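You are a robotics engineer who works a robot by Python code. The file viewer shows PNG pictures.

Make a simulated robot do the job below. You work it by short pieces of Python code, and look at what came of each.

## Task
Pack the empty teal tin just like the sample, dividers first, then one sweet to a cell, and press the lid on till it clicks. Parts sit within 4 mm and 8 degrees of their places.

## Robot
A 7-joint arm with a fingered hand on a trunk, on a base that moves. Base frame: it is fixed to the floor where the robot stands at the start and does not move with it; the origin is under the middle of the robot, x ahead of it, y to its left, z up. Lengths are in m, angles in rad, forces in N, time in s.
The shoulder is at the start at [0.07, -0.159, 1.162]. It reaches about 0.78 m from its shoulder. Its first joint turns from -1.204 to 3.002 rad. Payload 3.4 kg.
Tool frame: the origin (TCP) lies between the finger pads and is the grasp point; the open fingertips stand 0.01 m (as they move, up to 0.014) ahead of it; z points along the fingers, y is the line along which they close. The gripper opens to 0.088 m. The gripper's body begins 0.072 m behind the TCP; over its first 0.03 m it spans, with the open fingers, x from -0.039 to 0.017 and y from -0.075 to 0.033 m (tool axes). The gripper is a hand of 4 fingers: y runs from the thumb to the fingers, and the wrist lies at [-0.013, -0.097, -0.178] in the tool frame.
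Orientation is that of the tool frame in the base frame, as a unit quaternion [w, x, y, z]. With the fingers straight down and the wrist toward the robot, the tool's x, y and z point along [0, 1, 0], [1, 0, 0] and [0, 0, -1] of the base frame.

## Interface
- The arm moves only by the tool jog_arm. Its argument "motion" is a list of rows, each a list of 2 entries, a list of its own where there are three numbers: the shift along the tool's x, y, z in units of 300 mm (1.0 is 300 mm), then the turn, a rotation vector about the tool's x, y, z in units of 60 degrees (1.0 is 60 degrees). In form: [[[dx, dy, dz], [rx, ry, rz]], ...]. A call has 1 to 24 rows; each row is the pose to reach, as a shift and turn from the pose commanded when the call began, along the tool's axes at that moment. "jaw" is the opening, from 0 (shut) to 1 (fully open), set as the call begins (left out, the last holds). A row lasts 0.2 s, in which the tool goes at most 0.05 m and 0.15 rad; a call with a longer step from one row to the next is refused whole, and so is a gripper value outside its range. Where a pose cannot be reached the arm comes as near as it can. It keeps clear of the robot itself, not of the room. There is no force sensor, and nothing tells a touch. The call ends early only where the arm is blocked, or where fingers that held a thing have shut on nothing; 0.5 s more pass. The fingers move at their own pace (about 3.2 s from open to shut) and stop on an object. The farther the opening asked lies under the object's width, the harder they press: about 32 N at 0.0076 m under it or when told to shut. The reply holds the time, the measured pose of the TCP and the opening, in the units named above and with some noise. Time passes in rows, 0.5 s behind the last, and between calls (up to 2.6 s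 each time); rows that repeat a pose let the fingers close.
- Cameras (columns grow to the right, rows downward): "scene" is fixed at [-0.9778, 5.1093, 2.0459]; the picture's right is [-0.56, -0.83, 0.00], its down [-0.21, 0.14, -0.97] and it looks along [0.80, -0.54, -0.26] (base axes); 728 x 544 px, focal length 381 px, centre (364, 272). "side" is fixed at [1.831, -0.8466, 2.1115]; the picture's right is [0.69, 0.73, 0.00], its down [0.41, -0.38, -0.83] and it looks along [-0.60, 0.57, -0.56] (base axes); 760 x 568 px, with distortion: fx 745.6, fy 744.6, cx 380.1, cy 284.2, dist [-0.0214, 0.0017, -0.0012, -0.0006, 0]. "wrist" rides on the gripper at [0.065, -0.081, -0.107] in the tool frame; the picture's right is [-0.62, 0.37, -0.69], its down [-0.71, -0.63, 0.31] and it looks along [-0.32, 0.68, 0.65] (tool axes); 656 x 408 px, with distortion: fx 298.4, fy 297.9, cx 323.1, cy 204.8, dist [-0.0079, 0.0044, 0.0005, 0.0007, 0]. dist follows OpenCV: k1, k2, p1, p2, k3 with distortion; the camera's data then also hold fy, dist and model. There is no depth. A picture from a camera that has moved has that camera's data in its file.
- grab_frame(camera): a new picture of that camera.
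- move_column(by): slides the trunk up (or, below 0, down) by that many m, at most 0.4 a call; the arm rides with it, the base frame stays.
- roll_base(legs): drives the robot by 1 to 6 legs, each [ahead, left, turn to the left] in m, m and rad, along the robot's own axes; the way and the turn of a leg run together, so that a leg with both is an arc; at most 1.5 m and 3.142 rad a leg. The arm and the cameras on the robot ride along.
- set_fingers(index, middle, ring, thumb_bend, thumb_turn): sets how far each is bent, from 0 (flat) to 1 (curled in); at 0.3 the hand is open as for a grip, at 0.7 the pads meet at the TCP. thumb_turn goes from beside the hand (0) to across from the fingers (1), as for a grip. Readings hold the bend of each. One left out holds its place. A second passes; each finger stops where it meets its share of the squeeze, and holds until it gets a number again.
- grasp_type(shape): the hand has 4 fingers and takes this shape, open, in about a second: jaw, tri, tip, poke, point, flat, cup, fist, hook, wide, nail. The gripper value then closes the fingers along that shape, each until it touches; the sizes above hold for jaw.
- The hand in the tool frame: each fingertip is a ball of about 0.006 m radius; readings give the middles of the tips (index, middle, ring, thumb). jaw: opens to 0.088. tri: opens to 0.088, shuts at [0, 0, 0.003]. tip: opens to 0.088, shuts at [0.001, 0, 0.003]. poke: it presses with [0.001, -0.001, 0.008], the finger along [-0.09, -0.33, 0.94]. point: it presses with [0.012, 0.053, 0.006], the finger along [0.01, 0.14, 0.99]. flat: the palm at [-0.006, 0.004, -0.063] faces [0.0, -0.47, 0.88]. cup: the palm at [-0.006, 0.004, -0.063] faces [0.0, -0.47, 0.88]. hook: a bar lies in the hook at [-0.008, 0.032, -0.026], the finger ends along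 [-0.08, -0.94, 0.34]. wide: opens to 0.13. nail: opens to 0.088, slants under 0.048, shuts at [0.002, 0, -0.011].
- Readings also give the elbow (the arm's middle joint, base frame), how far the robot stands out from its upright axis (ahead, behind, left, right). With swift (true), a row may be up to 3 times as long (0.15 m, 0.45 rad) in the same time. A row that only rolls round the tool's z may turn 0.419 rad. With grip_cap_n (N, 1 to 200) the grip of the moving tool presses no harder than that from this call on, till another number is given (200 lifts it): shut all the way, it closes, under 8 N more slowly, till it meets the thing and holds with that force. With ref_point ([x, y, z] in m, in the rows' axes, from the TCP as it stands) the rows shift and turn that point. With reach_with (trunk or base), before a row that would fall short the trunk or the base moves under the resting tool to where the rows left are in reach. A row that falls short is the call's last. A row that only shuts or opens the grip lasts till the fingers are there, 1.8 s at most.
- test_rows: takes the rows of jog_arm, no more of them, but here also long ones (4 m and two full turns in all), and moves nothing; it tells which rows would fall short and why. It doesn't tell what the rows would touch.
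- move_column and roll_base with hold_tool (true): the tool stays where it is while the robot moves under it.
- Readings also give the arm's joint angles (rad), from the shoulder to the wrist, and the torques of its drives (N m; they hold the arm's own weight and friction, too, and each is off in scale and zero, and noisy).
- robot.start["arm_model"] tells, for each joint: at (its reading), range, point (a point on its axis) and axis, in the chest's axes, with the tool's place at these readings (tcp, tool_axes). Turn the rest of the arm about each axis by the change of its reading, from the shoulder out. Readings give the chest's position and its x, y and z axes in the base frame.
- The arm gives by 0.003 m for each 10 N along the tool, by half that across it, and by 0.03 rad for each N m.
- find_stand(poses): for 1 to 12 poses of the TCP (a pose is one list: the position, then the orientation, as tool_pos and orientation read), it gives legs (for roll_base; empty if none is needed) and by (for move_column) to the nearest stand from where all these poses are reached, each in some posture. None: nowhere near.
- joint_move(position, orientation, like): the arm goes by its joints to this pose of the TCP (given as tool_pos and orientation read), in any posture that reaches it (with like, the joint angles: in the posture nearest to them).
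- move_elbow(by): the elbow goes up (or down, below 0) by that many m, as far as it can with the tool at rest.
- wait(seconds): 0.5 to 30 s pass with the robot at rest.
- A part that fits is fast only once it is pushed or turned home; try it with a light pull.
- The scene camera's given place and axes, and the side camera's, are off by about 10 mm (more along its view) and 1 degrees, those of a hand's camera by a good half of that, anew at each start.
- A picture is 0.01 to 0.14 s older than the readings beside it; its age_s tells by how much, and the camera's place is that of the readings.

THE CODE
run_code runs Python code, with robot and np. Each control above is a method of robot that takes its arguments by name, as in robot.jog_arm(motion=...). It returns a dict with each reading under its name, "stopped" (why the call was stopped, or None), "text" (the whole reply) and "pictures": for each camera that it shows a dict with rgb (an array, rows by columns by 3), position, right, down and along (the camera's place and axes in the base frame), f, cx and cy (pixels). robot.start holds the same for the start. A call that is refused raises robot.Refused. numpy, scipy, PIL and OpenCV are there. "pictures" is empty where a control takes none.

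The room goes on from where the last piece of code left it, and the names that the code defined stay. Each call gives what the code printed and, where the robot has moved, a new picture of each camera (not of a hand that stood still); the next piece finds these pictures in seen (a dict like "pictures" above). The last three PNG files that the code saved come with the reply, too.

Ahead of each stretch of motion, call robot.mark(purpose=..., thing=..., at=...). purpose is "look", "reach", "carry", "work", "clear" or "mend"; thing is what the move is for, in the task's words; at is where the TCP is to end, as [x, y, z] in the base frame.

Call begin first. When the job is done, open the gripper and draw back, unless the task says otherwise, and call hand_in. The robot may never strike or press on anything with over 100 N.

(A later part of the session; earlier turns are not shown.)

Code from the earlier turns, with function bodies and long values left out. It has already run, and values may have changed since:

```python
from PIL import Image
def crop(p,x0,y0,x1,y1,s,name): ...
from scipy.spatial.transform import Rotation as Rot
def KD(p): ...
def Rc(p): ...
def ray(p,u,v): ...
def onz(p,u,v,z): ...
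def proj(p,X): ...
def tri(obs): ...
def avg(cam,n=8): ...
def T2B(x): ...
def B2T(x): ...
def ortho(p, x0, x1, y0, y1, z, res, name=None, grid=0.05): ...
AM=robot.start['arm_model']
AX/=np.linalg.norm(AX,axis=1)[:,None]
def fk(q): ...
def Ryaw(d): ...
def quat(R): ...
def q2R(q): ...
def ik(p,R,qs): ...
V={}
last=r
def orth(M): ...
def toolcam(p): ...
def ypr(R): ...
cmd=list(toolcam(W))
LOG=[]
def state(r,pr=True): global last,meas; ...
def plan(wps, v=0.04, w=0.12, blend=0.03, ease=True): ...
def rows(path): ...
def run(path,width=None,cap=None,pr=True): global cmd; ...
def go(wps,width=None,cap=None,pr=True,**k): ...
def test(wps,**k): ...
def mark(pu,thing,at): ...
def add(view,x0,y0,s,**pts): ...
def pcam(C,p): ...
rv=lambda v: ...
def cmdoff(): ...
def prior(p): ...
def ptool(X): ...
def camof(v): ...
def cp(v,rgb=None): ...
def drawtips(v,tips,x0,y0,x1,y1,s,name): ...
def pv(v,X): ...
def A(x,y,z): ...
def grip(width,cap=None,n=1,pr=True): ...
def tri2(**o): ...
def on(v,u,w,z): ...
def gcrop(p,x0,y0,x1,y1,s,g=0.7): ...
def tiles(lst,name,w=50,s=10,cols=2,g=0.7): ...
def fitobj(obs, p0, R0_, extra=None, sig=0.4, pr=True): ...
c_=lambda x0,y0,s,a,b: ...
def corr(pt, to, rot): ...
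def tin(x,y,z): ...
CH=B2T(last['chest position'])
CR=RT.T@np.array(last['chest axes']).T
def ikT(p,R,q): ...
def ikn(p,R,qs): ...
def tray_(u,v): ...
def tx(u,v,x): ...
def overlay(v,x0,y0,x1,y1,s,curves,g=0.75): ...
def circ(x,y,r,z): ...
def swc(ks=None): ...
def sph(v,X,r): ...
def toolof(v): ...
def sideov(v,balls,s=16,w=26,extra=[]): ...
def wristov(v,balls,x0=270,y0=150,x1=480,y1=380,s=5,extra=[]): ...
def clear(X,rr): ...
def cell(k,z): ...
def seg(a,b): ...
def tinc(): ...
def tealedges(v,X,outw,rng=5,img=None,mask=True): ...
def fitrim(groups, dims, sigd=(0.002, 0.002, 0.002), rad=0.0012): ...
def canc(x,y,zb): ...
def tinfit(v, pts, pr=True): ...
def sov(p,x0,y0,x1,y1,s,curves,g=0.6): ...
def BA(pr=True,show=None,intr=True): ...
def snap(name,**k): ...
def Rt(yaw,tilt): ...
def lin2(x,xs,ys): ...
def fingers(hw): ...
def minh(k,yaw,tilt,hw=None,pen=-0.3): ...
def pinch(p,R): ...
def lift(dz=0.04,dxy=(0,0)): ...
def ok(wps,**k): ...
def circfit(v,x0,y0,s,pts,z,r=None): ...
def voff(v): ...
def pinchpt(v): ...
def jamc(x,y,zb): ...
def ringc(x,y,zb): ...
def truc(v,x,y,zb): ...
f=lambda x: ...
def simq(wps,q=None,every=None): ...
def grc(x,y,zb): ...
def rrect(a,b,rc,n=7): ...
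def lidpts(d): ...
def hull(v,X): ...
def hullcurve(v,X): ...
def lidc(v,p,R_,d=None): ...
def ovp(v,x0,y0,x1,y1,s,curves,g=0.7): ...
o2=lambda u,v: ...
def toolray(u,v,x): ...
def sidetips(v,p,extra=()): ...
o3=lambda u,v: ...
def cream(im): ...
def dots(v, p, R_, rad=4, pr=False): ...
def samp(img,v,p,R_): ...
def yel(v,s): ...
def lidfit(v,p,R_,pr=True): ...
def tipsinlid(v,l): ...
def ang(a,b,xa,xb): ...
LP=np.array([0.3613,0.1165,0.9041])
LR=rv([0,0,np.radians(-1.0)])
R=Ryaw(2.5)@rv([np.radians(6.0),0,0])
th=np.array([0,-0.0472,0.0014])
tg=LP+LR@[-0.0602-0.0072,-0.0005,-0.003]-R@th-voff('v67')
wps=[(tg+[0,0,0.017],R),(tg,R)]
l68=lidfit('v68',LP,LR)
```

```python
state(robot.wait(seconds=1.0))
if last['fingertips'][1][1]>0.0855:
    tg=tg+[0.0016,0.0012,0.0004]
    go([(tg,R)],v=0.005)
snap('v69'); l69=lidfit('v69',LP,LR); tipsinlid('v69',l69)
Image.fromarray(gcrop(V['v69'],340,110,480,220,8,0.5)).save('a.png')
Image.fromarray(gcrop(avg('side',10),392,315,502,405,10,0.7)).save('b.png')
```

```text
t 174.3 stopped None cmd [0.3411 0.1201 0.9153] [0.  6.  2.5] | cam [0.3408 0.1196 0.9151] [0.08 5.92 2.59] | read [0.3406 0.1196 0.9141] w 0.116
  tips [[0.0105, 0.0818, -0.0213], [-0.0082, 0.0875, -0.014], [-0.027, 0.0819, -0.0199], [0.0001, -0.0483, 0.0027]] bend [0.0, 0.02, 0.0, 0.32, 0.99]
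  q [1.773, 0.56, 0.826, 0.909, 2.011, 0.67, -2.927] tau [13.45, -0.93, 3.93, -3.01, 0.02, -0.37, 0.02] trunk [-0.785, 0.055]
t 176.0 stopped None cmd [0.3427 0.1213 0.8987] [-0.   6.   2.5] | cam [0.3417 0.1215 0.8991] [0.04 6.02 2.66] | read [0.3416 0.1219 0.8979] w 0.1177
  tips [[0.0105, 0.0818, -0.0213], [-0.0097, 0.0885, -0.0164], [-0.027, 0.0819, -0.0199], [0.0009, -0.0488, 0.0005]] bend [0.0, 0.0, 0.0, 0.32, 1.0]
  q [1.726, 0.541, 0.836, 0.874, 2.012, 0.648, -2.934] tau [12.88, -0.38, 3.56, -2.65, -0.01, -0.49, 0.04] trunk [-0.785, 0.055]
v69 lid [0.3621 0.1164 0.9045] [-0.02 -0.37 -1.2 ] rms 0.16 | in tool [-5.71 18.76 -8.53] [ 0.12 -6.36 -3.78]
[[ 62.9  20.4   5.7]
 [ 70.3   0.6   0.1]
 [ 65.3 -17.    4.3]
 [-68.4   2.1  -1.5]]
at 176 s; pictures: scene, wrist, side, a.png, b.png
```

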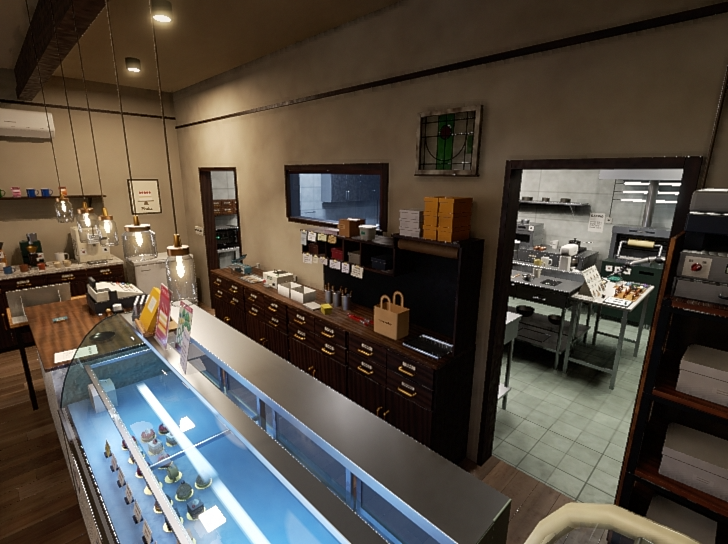

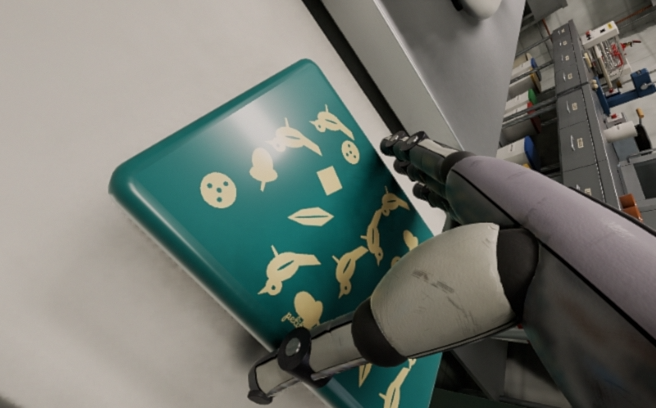

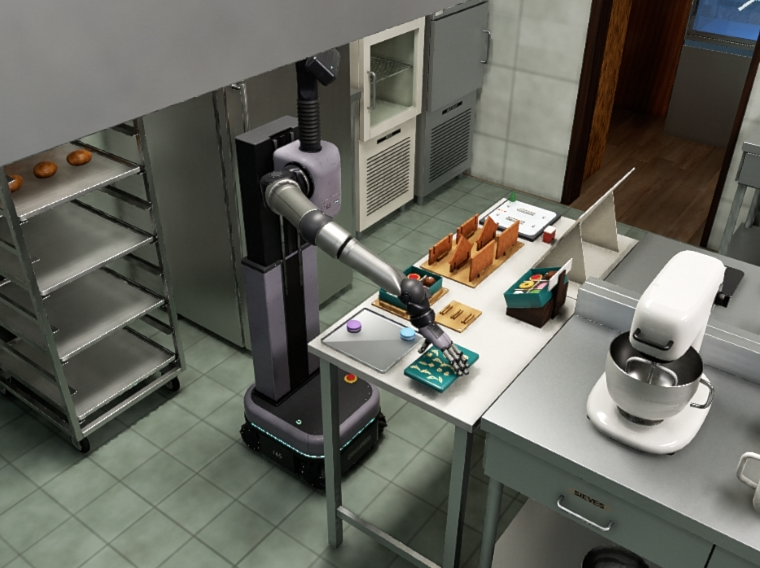

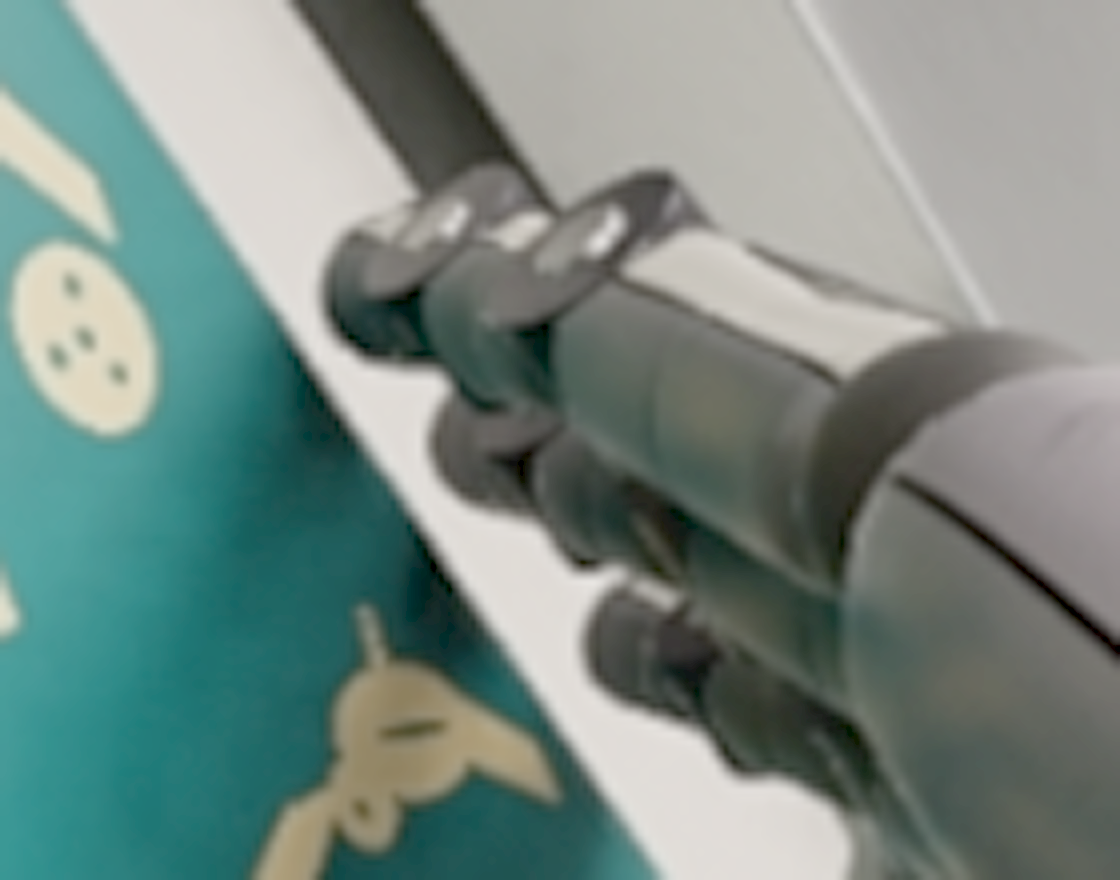

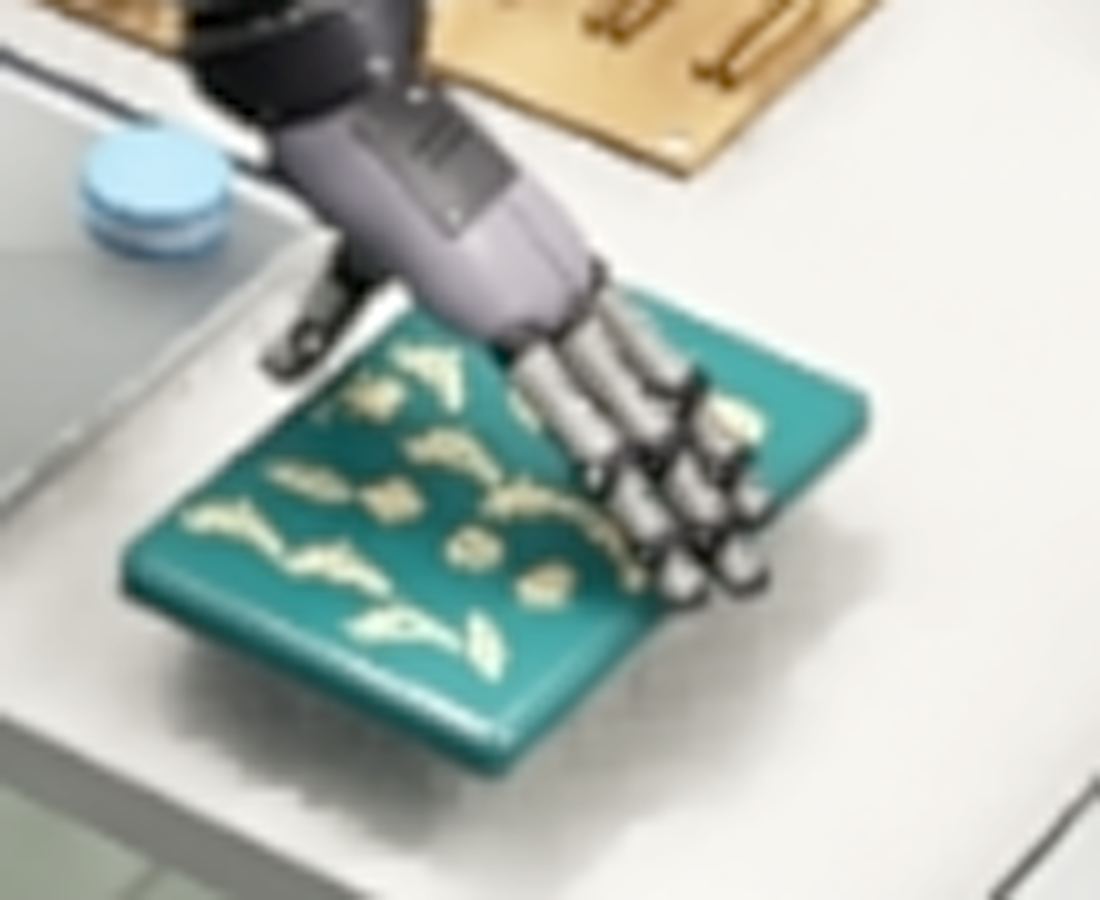

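```python
pf=cmd[0]+R@[-0.009,0.085,-0.013]
R=Ryaw(2.5)@rv([np.radians(5.2),0,0])
go([(pf+[0.0005,-0.0013,0]-R@[-0.009,0.085,-0.013],R)],pr=False)
state(robot.set_fingers(middle=0.2,thumb_bend=0.39))
snap('v70'); l70=lidfit('v70',LP,LR); tipsinlid('v70',l70)
Image.fromarray(gcrop(V['v70'],340,110,480,220,8,0.5)).save('a.png')
Image.fromarray(gcrop(avg('side',10),392,315,502,405,10,0.7)).save('b.png')
```

```text
t 178.3 stopped None cmd [0.3432 0.12   0.8975] [-0.   5.2  2.5] | cam [0.3449 0.1202 0.8987] [0.15 4.85 2.79] | read [0.3451 0.1206 0.8985] w 0.1197
  tips [[0.0105, 0.0818, -0.0213], [-0.0105, 0.0834, -0.0092], [-0.027, 0.0819, -0.0199], [0.0033, -0.0519, 0.0001]] bend [0.0, 0.05, 0.0, 0.32, 1.0]
  q [1.728, 0.548, 0.834, 0.883, 2.004, 0.625, -2.93] tau [11.52, -0.02, 2.54, -1.91, 0.06, 0.23, 0.03] trunk [-0.785, 0.055]
v70 lid [0.3616 0.1156 0.9029] [-0.02  0.7   0.22] rms 0.19 | in tool [-5.15 16.71 -6.78] [ 0.02 -4.09 -2.5 ]
[[ 65.2  18.5   9.9]
 [ 66.9  -2.4  -2.3]
 [ 66.9 -19.    8.4]
 [-69.2   5.4  -2. ]]
at 178 s; pictures: scene, wrist, side, a.png, b.png
```

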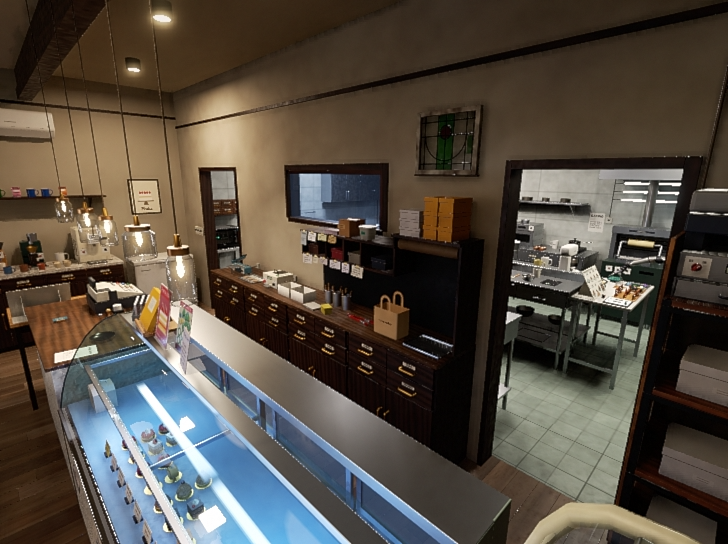

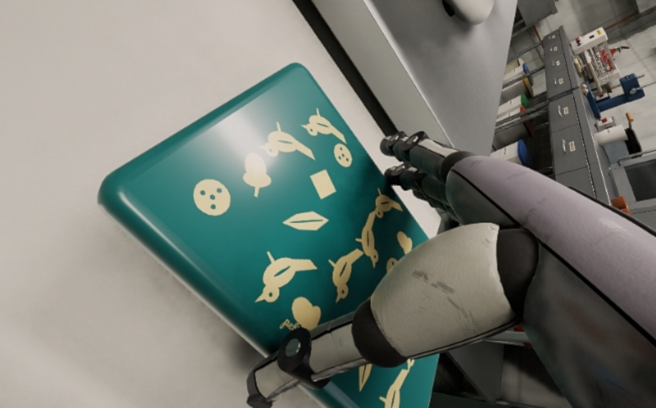

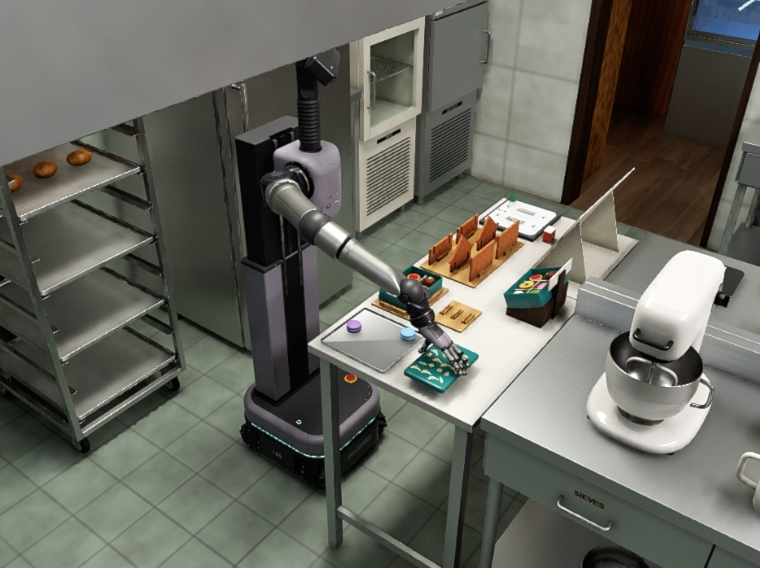

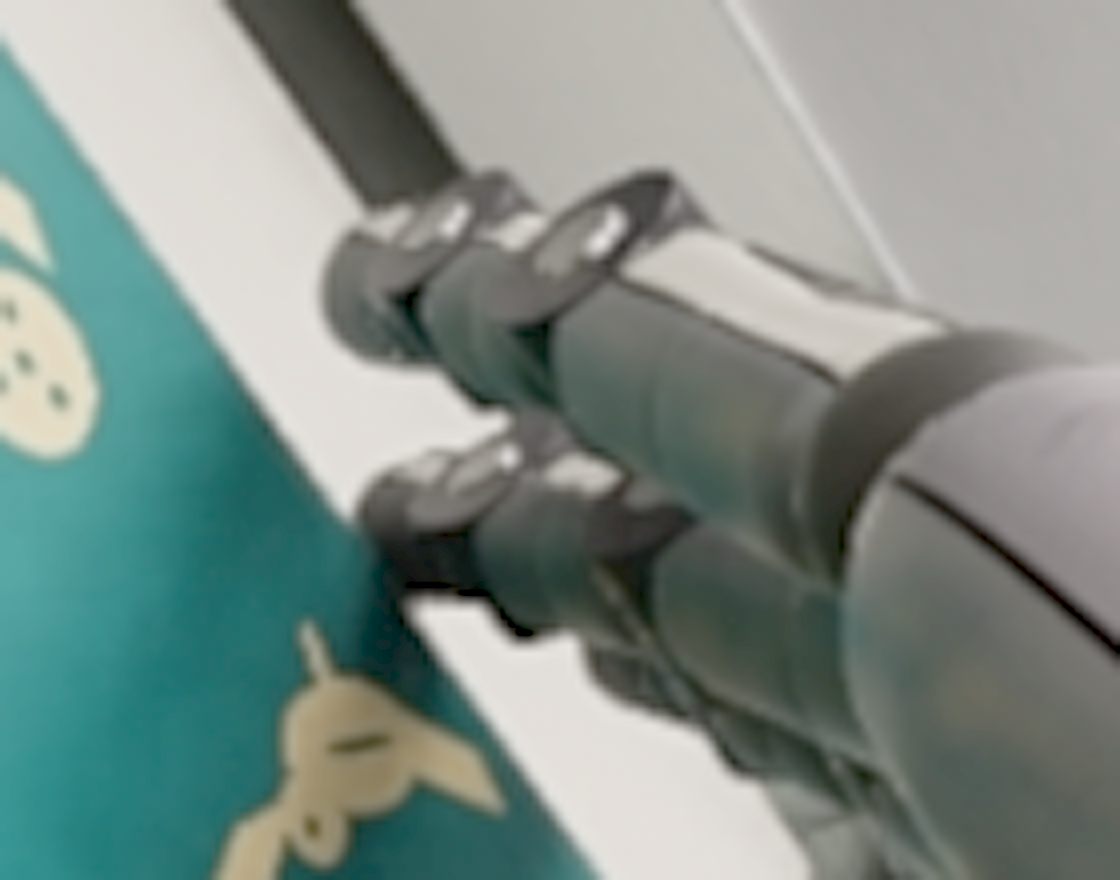

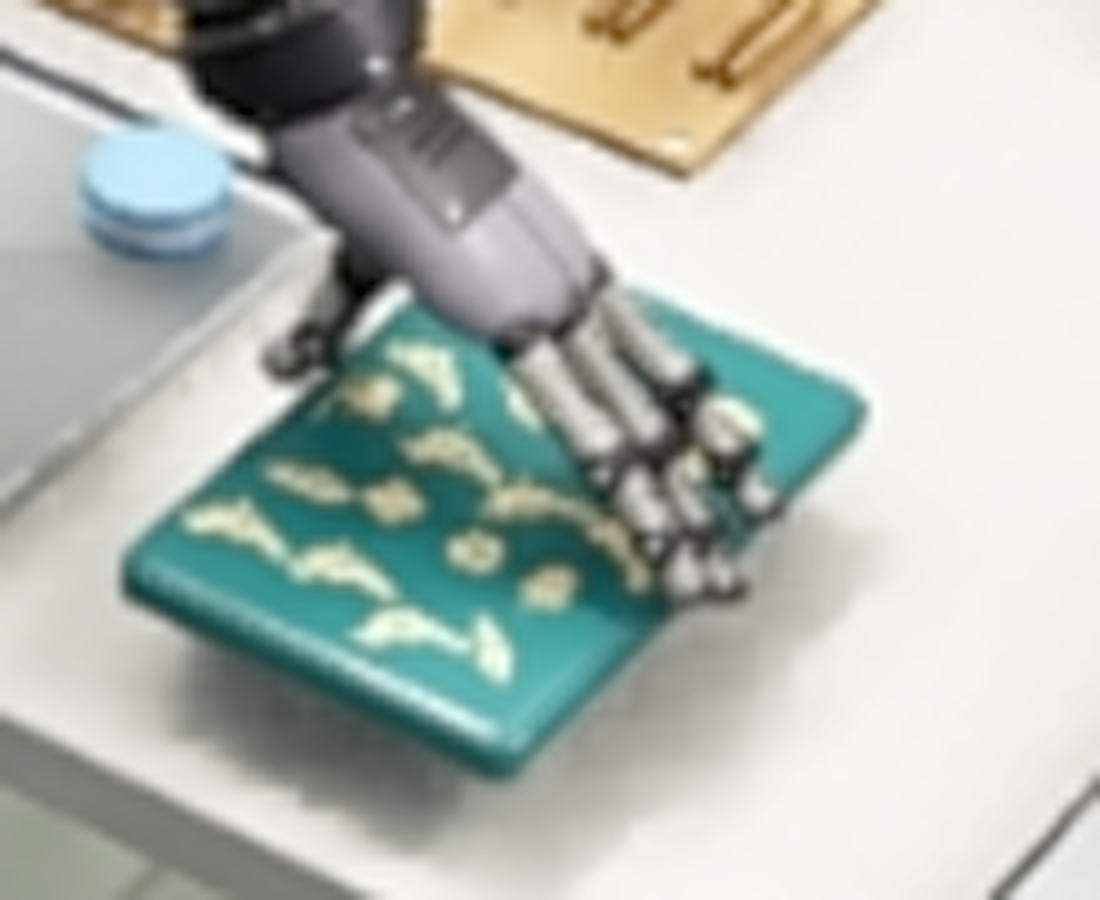

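```python
mark('carry','lid',[0.082,0.36,0.917])
go([(cmd[0]+[0,0,0.008],R)],v=0.003)
snap('v71'); l71=lidfit('v71',LP+[0,0,0.003],l70[1]); tipsinlid('v71',l71)
Image.fromarray(gcrop(V['v71'],340,110,480,220,8,0.5)).save('a.png')
Image.fromarray(gcrop(avg('side',10),392,315,502,405,10,0.7)).save('b.png')
```

```text
t 179.9 stopped None cmd [0.3432 0.12   0.9055] [-0.   5.2  2.5] | cam [0.3427 0.1193 0.9066] [0.11 5.28 2.61] | read [0.344  0.1195 0.9052] w 0.118
  tips [[0.0105, 0.0818, -0.0213], [-0.0105, 0.0718, 0.0003], [-0.027, 0.0819, -0.0199], [0.0084, -0.05, 0.0012]] bend [0.0, 0.14, 0.0, 0.32, 0.96]
  q [1.744, 0.553, 0.836, 0.89, 2.005, 0.646, -2.932] tau [12.94, -0.36, 3.13, -2.41, -0.07, -0.17, 0.05] trunk [-0.785, 0.055]
v71 lid [0.3548 0.12   0.9156] [-3.24 21.38 -7.51] rms 1.07 | in tool [  0.11  10.44 -11.37] [ -2.36  16.22 -10.22]
[[ 62.8  21.6  29.8]
 [ 63.1   0.7   5.9]
 [ 70.1 -15.1  27.9]
 [-55.1  -1.3 -28.9]]
at 180 s; pictures: scene, wrist, side, a.png, b.png
```

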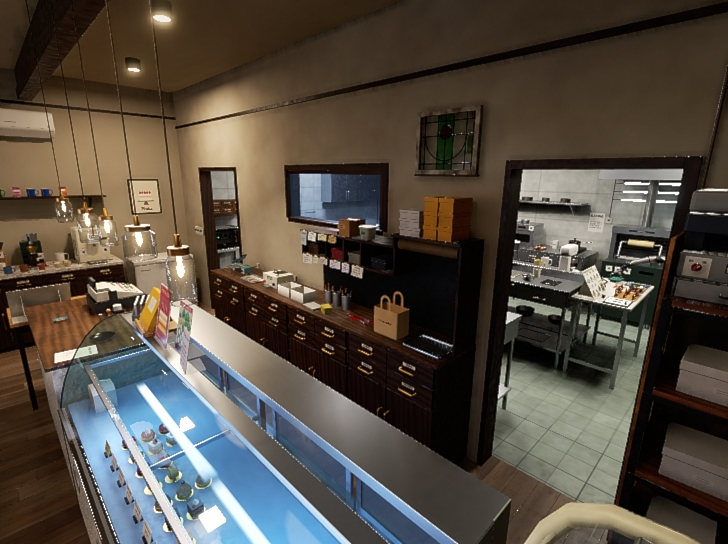

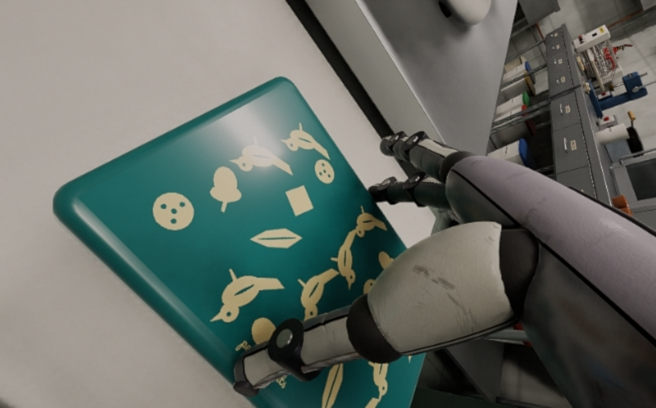

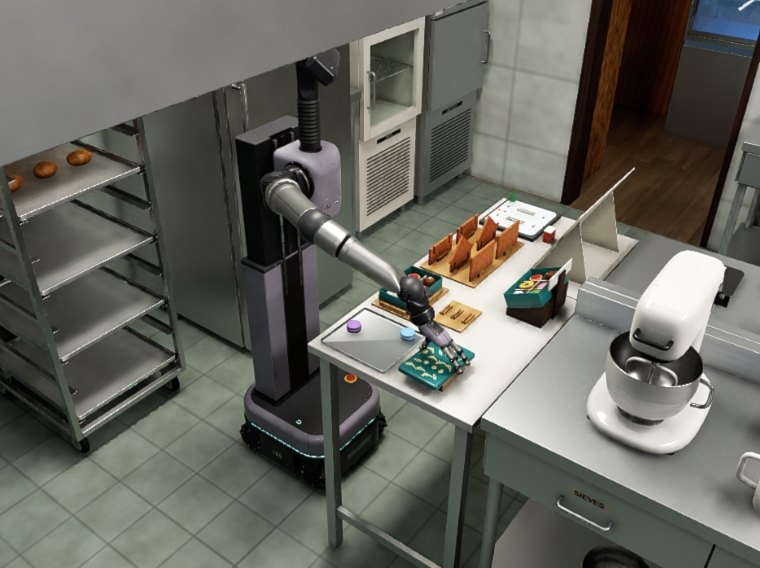

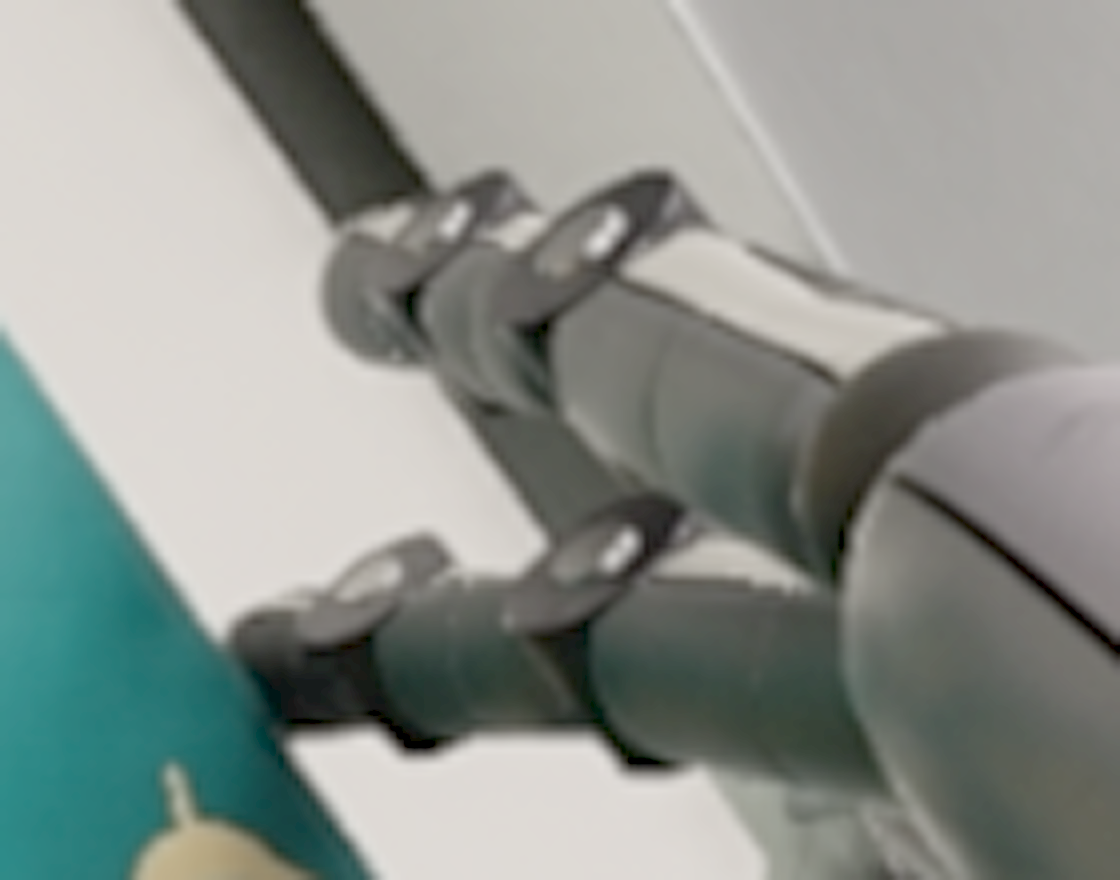

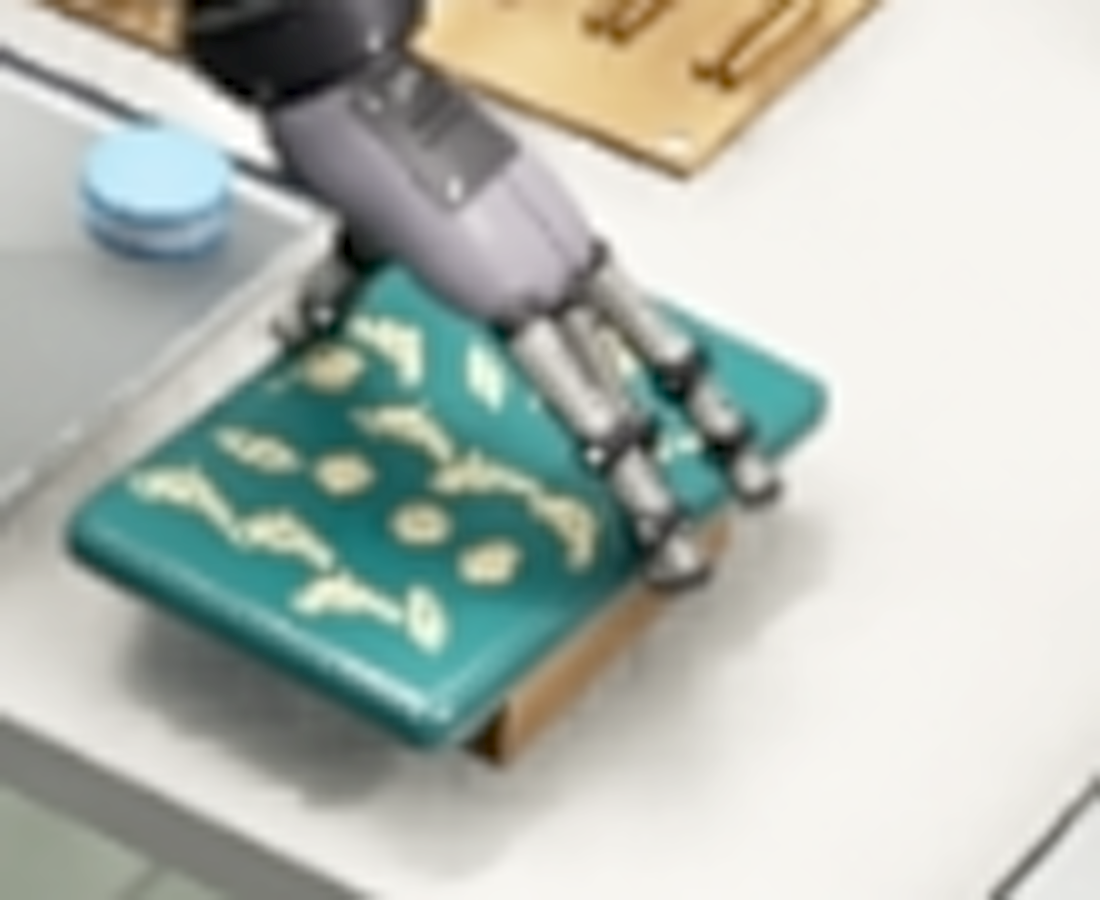

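```python
mark('mend','lid',cmd[0])
state(robot.set_fingers(middle=0.0))
snap('v72')
for v in ('v71','v72'):
    l=lidfit(v,np.array([0.347,0.116,0.903]),rv([0,0,-0.02])); tipsinlid(v,l)
l72=l
Image.fromarray(gcrop(avg('side',10),392,315,502,405,10,0.7)).save('b.png')
Image.fromarray(np.vstack([np.hstack([gcrop(V[v],220,300,380,408,5,0.5) for v in vs]) for vs in (('v68','v69'),('v70','v71'))])).save('a.png')
```

```text
t 181.4 stopped None cmd [0.3432 0.12   0.9055] [-0.   5.2  2.5] | cam [0.3425 0.119  0.9062] [0.11 5.34 2.59] | read [0.3435 0.1195 0.9047] w 0.1181
  tips [[0.0105, 0.0818, -0.0213], [-0.0091, 0.0871, -0.0136], [-0.027, 0.0819, -0.0199], [0.0064, -0.0518, 0.0006]] bend [0.0, 0.0, 0.0, 0.32, 0.99]
  q [1.745, 0.555, 0.836, 0.894, 2.004, 0.646, -2.929] tau [13.52, -0.98, 3.79, -2.63, 0.04, -0.38, 0.03] trunk [-0.785, 0.055]
v71 lid [0.3468 0.1175 0.903 ] [-0.02 -0.05 -3.41] rms 0.14 | in tool [-2.03  3.54  1.88] [ 0.17 -5.3  -6.04]
[[ 78.3  20.9  15.9]
 [ 68.6  -1.2  -4.8]
 [ 82.2 -16.4  14.4]
 [-54.1   4.8   5.6]]
v72 lid [0.3431 0.1154 0.9034] [ 0.04 -0.81 -0.92] rms 0.18 | in tool [-3.94 -0.13  1.58] [ 0.05 -6.13 -3.5 ]
[[ 82.9  19.5  14. ]
 [ 88.5   0.2   5.8]
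 [ 85.1 -17.9  12.6]
 [-51.8   7.2   6.5]]
at 181 s; pictures: scene, wrist, side, b.png, a.png
```

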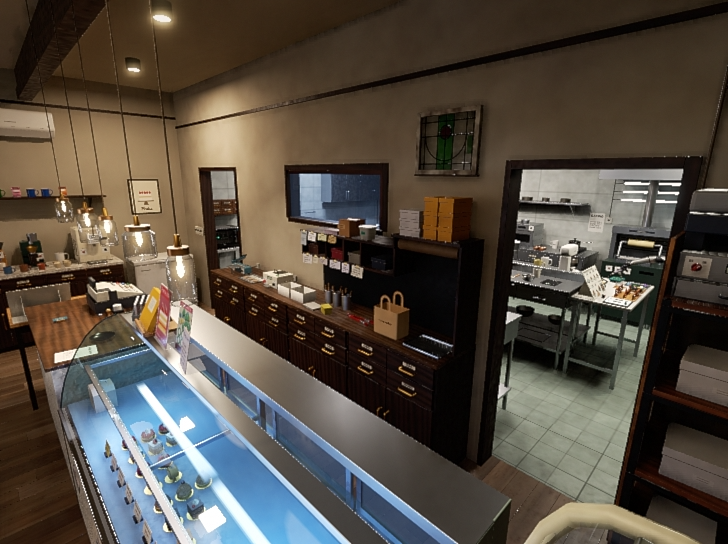

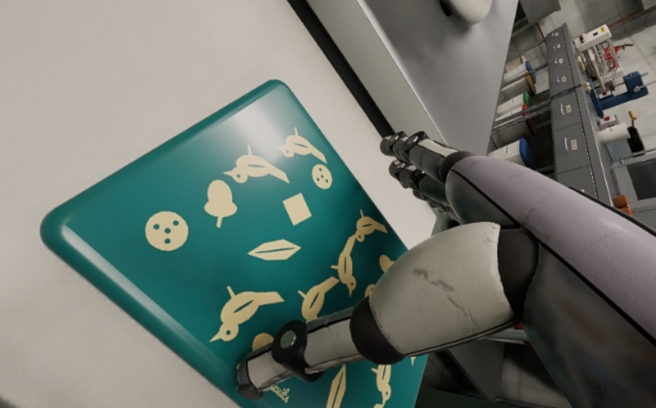

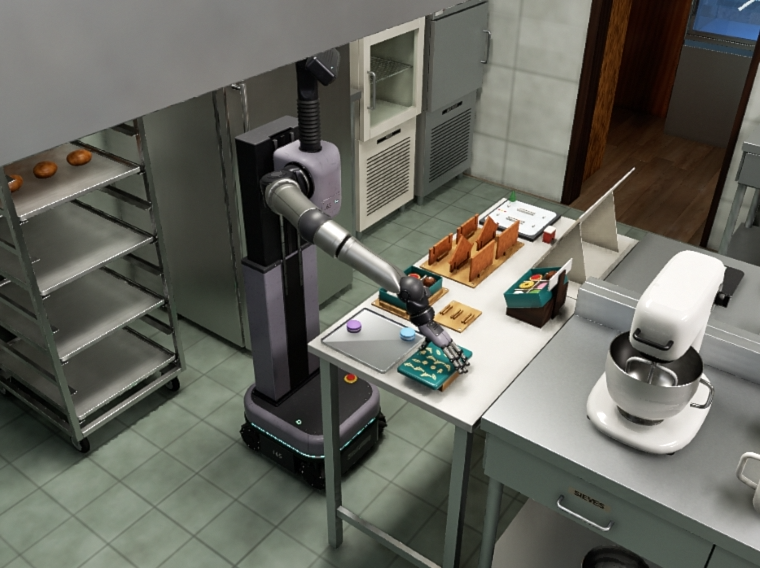

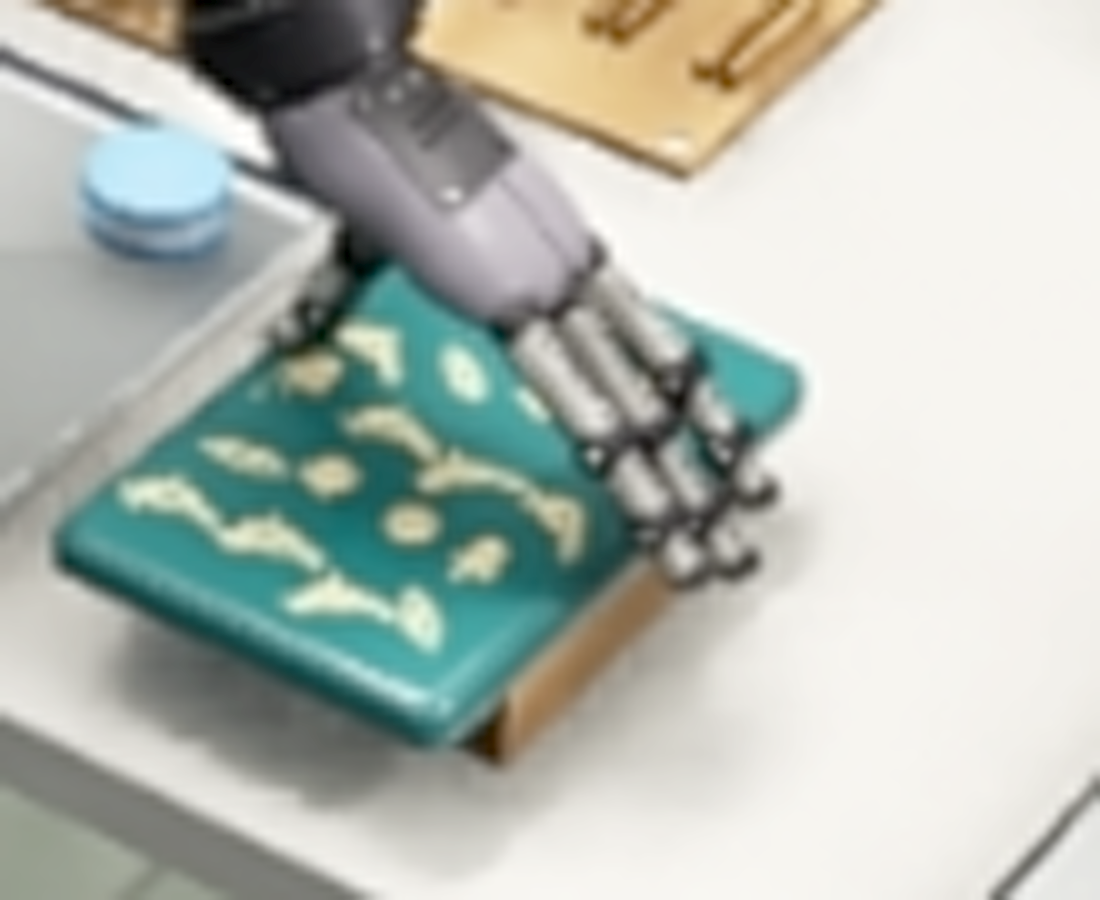

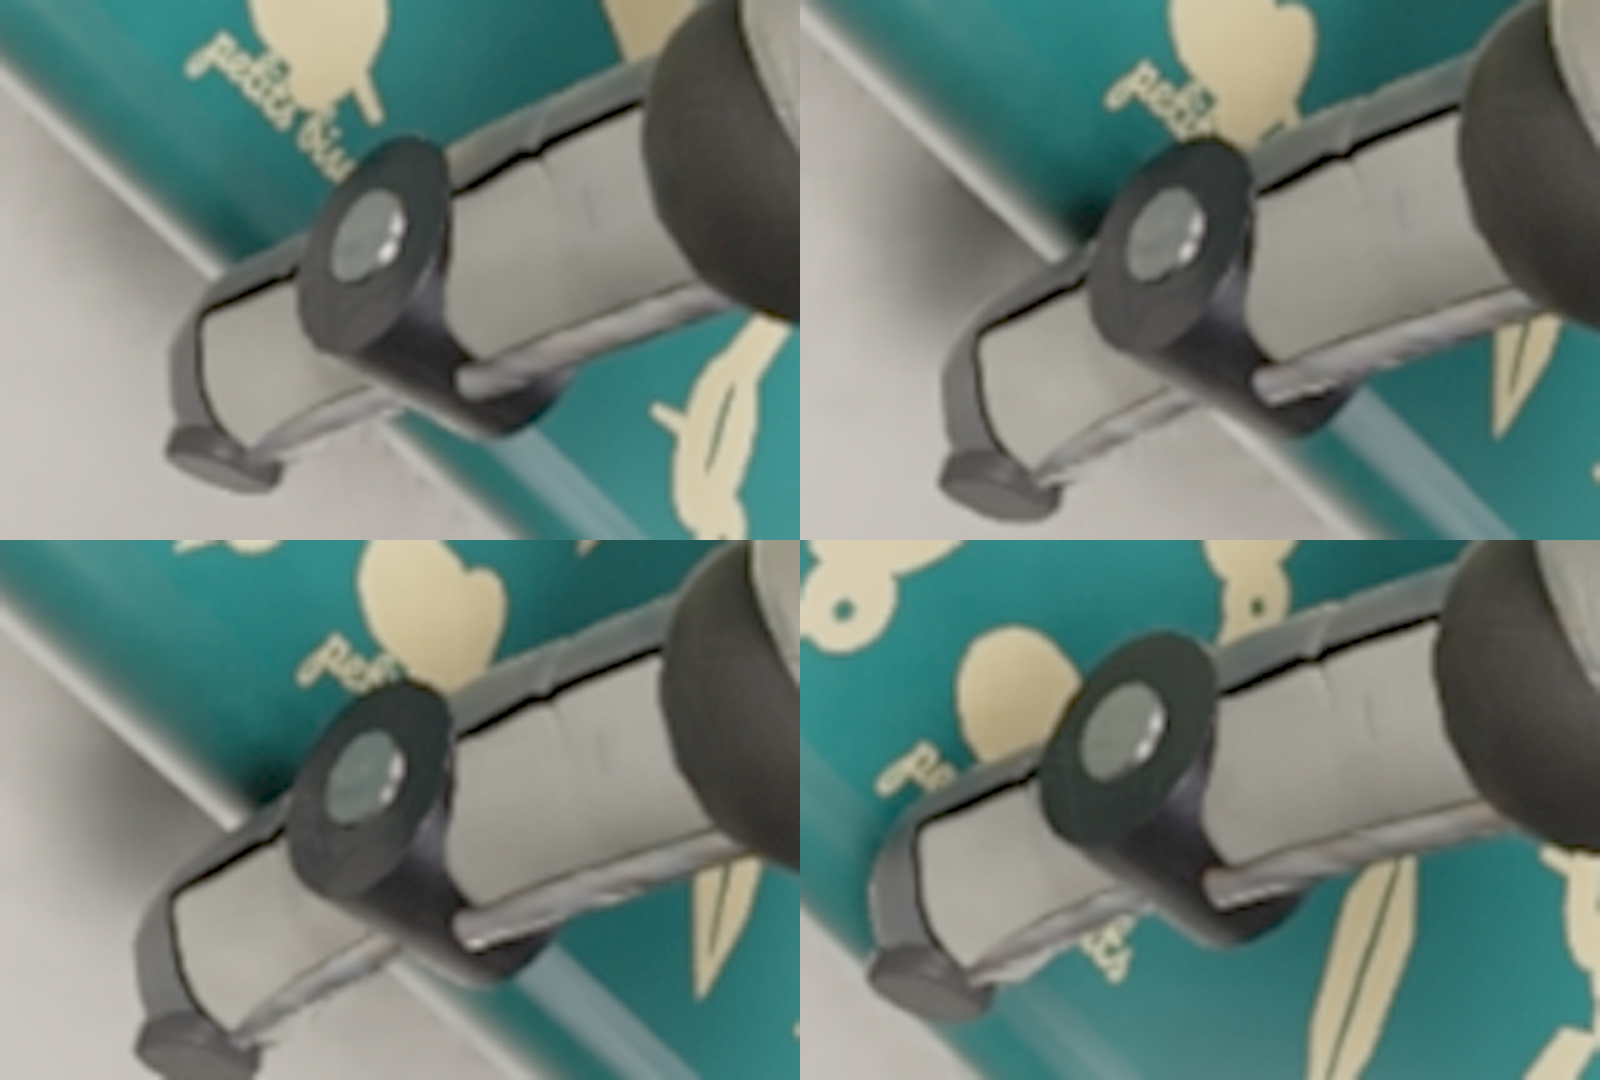

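```python
# pedestal foot corners
print('v29',on('v29',10+396/4,(695-480)/4,0.861),on('v29',10+1028/4,(778-480)/4,0.861))
print('v28',on('v28',20+403/4,335/4,0.861),on('v28',20+980/4,392/4,0.861))
print('v53',on('v53',260+(1058-720)/4,482/4,0.861),on('v53',260+(830-720)/4,0,0.861))
print('side',on('S',392+50.0,315+76.5,0.861))
def box(x0,x1,y0,y1,z0,z1):
    C=[(x0,y0),(x0,y1),(x1,y1),(x1,y0),(x0,y0)]
    return [seg(np.r_[a,z],np.r_[b,z]) for z in (z0,z1) for a,b in zip(C,C[1:])]+[seg(np.r_[a,z0],np.r_[a,z1]) for a in C[:4]]
s72=avg('side',20)
Image.fromarray(np.hstack([gcrop(s72,420,355,475,400,14,0.7),sov(s72,420,355,475,400,14,lidc('S',*l72),0.7)])).save('a.png')
ortho(cp('v28'),0.2,0.36,0.0,0.24,0.875,0.00025,'b.png',0.01)
Image.fromarray(np.hstack([gcrop(V['v53'],250,0,400,190,4,0.4),gcrop(V['v52'],220,0,370,190,4,0.4)])).save('c.png')
```

```text
v29 [0.3414 0.1705 0.861 ] [0.3442 0.0585 0.861 ]
v28 [0.3405 0.1695 0.861 ] [0.3417 0.0594 0.861 ]
v53 [0.3497 0.0571 0.861 ] [0.3456 0.143  0.861 ]
side [0.3989 0.0644 0.861 ]
at 181 s; pictures: a.png, b.png, c.png
```

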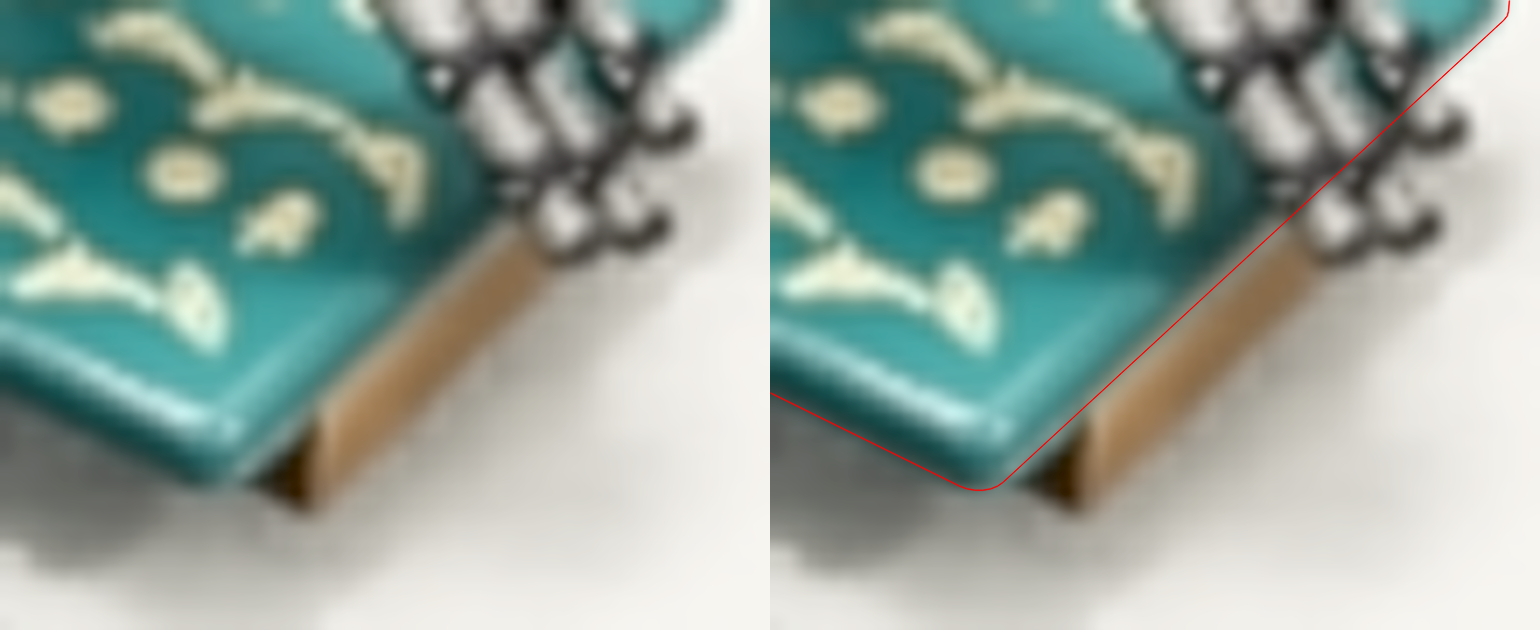

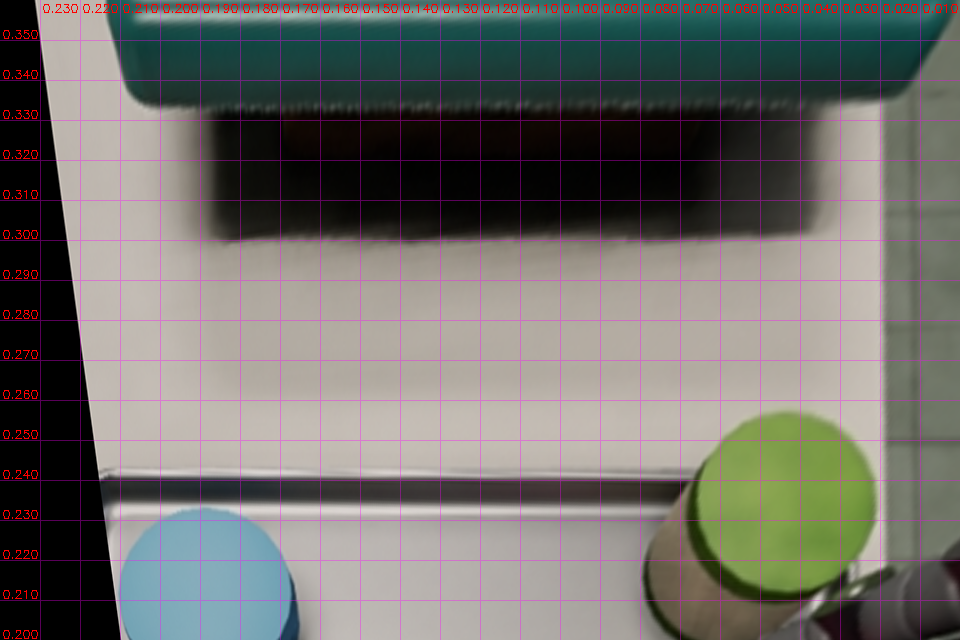

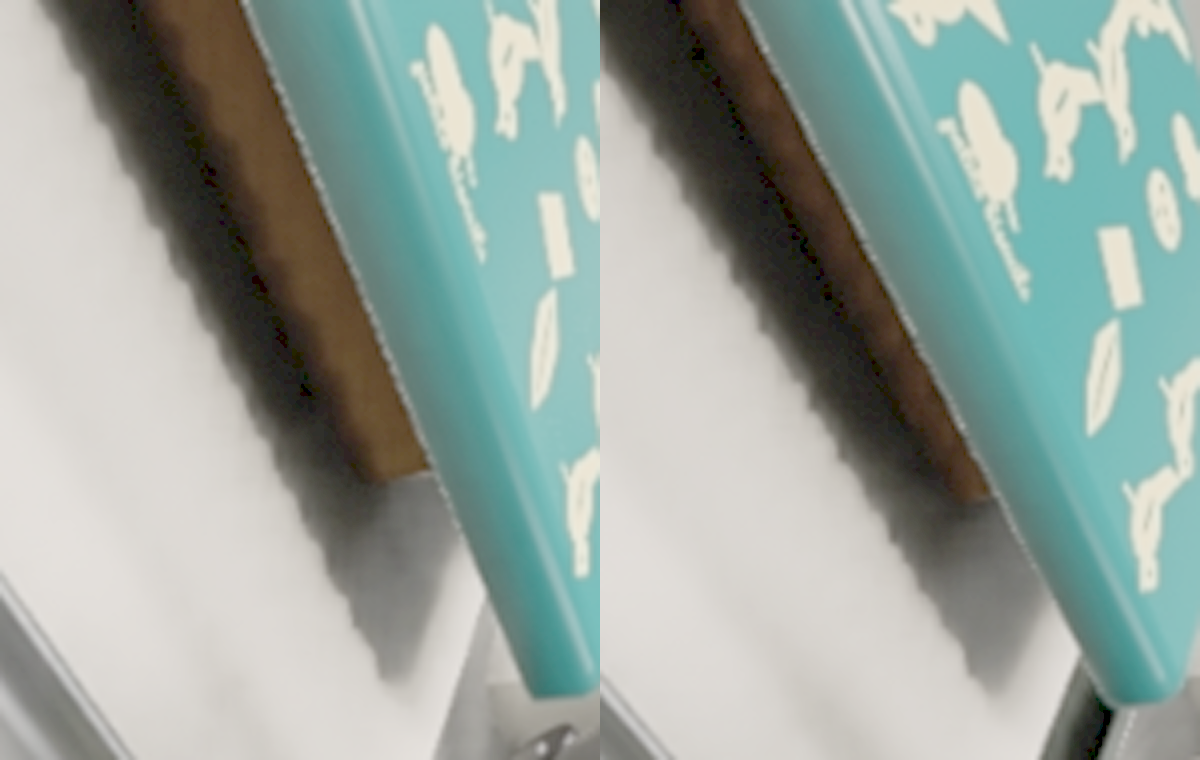

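```python
def Rs(p,yaw=0):
    p=np.radians(p); return rv([0,0,np.radians(yaw)])@np.array([[0,-1,0],[-np.sin(p),0,-np.cos(p)],[np.cos(p),0,-np.sin(p)]]).T
print(CH,CR.round(3))
R0_=cmd[1]; R1_=Rs(25,-1)
rvec=Rot.from_matrix(R0_.T@R1_).as_rotvec(); print(rvec,np.linalg.norm(rvec))
a7=np.array(AM['tool_axes'])@AX[6]; print('j7 axis in tool',a7)
if rvec@a7<0: rvec=rvec*(1-2*np.pi/np.linalg.norm(rvec))
pA=cmd[0]+[0.002,0,0.06]; pB=np.array([0.255,0.112,0.925])
wps=[(pA,R0_)]+[(pA+(pB-pA)*[s,s,s**3],R0_@rv(rvec*s)) for s in (.25,.5,.75,1)]+[(np.array([0.298,0.112,0.9]),Rs(10,-1)),(np.array([0.29,0.112,0.97]),Rs(10,-1)),(np.array([0.056,0.35,0.97]),Rs(10,0.7)),(np.array([0.056,0.35,0.94]),Rs(10,0.7)),(np.array([0.03,0.35,0.92]),Rs(-5,0.7)),(np.array([0.0,0.35,0.92]),Rs(-5,0.7))]
simq(wps)
print(robot.test_rows(motion=rows(wps))['text'])
Image.fromarray(gcrop(V['v54'],0,0,330,408,3,0.6)).save('a.png')
Image.fromarray(gcrop(s72,365,255,460,330,11,0.7)).save('b.png')
```

```text
[-0.3347  0.3629  1.1629] [[ 1.    -0.008  0.001]
 [ 0.008  1.    -0.001]
 [-0.     0.001  1.   ]]
[ 0.047  -1.7758 -2.5267] 3.0886389912165497
j7 axis in tool [-0.      0.6018  0.7987]
[0.345 0.12  0.965] [ 1.85  0.57  0.85  0.91  2.02  0.75 -2.95]
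[0.323 0.118 0.965] [ 2.03  0.66  0.62  1.19  1.98  0.62 -2.01]
[0.3   0.116 0.96 ] [ 2.21  0.63  0.34  1.45  1.97  0.46 -1.05]
[0.278 0.114 0.948] [ 2.31  0.44  0.07  1.64  2.14  0.24 -0.21]
[0.255 0.112 0.925] [ 2.3   0.28 -0.03  1.74  2.54  0.08  0.34]
[0.298 0.112 0.9  ] [ 2.09  0.14 -0.13  1.63  2.68 -0.33  0.35]
[0.29  0.112 0.97 ] [ 2.32  0.17 -0.12  1.76  2.63 -0.22  0.35]
[0.056 0.35  0.97 ] [ 3.01 -0.68  0.71  2.51  3.62 -0.46  0.49]
[0.056 0.35  0.94 ] [ 2.89 -0.77  0.68  2.47  3.62 -0.55  0.54]
[0.03 0.35 0.92] [ 2.86 -1.06  0.89  2.45  3.98 -0.92  0.58]
[0.   0.35 0.92] [ 2.85 -1.03  1.    2.49  4.1  -1.01  0.53]
would fall short: row 5, 6, 7, 8, 9, 10, 11 (row 5: joint 7 at its end (1 is at the shoulder); short by 0.015 m and 2.583 rad; the last pose is in reach with the trunk moved by 0.05 m; with reach_with the robot looks for a place from which the rows are in reach)
fingertips at the last pose, as now bent (base frame): [[0.477, 0.433, 0.837], [0.481, 0.453, 0.831], [0.472, 0.469, 0.836], [0.487, 0.438, 0.97]]
at 181 s; pictures: scene, wrist, side, a.png, b.png
```

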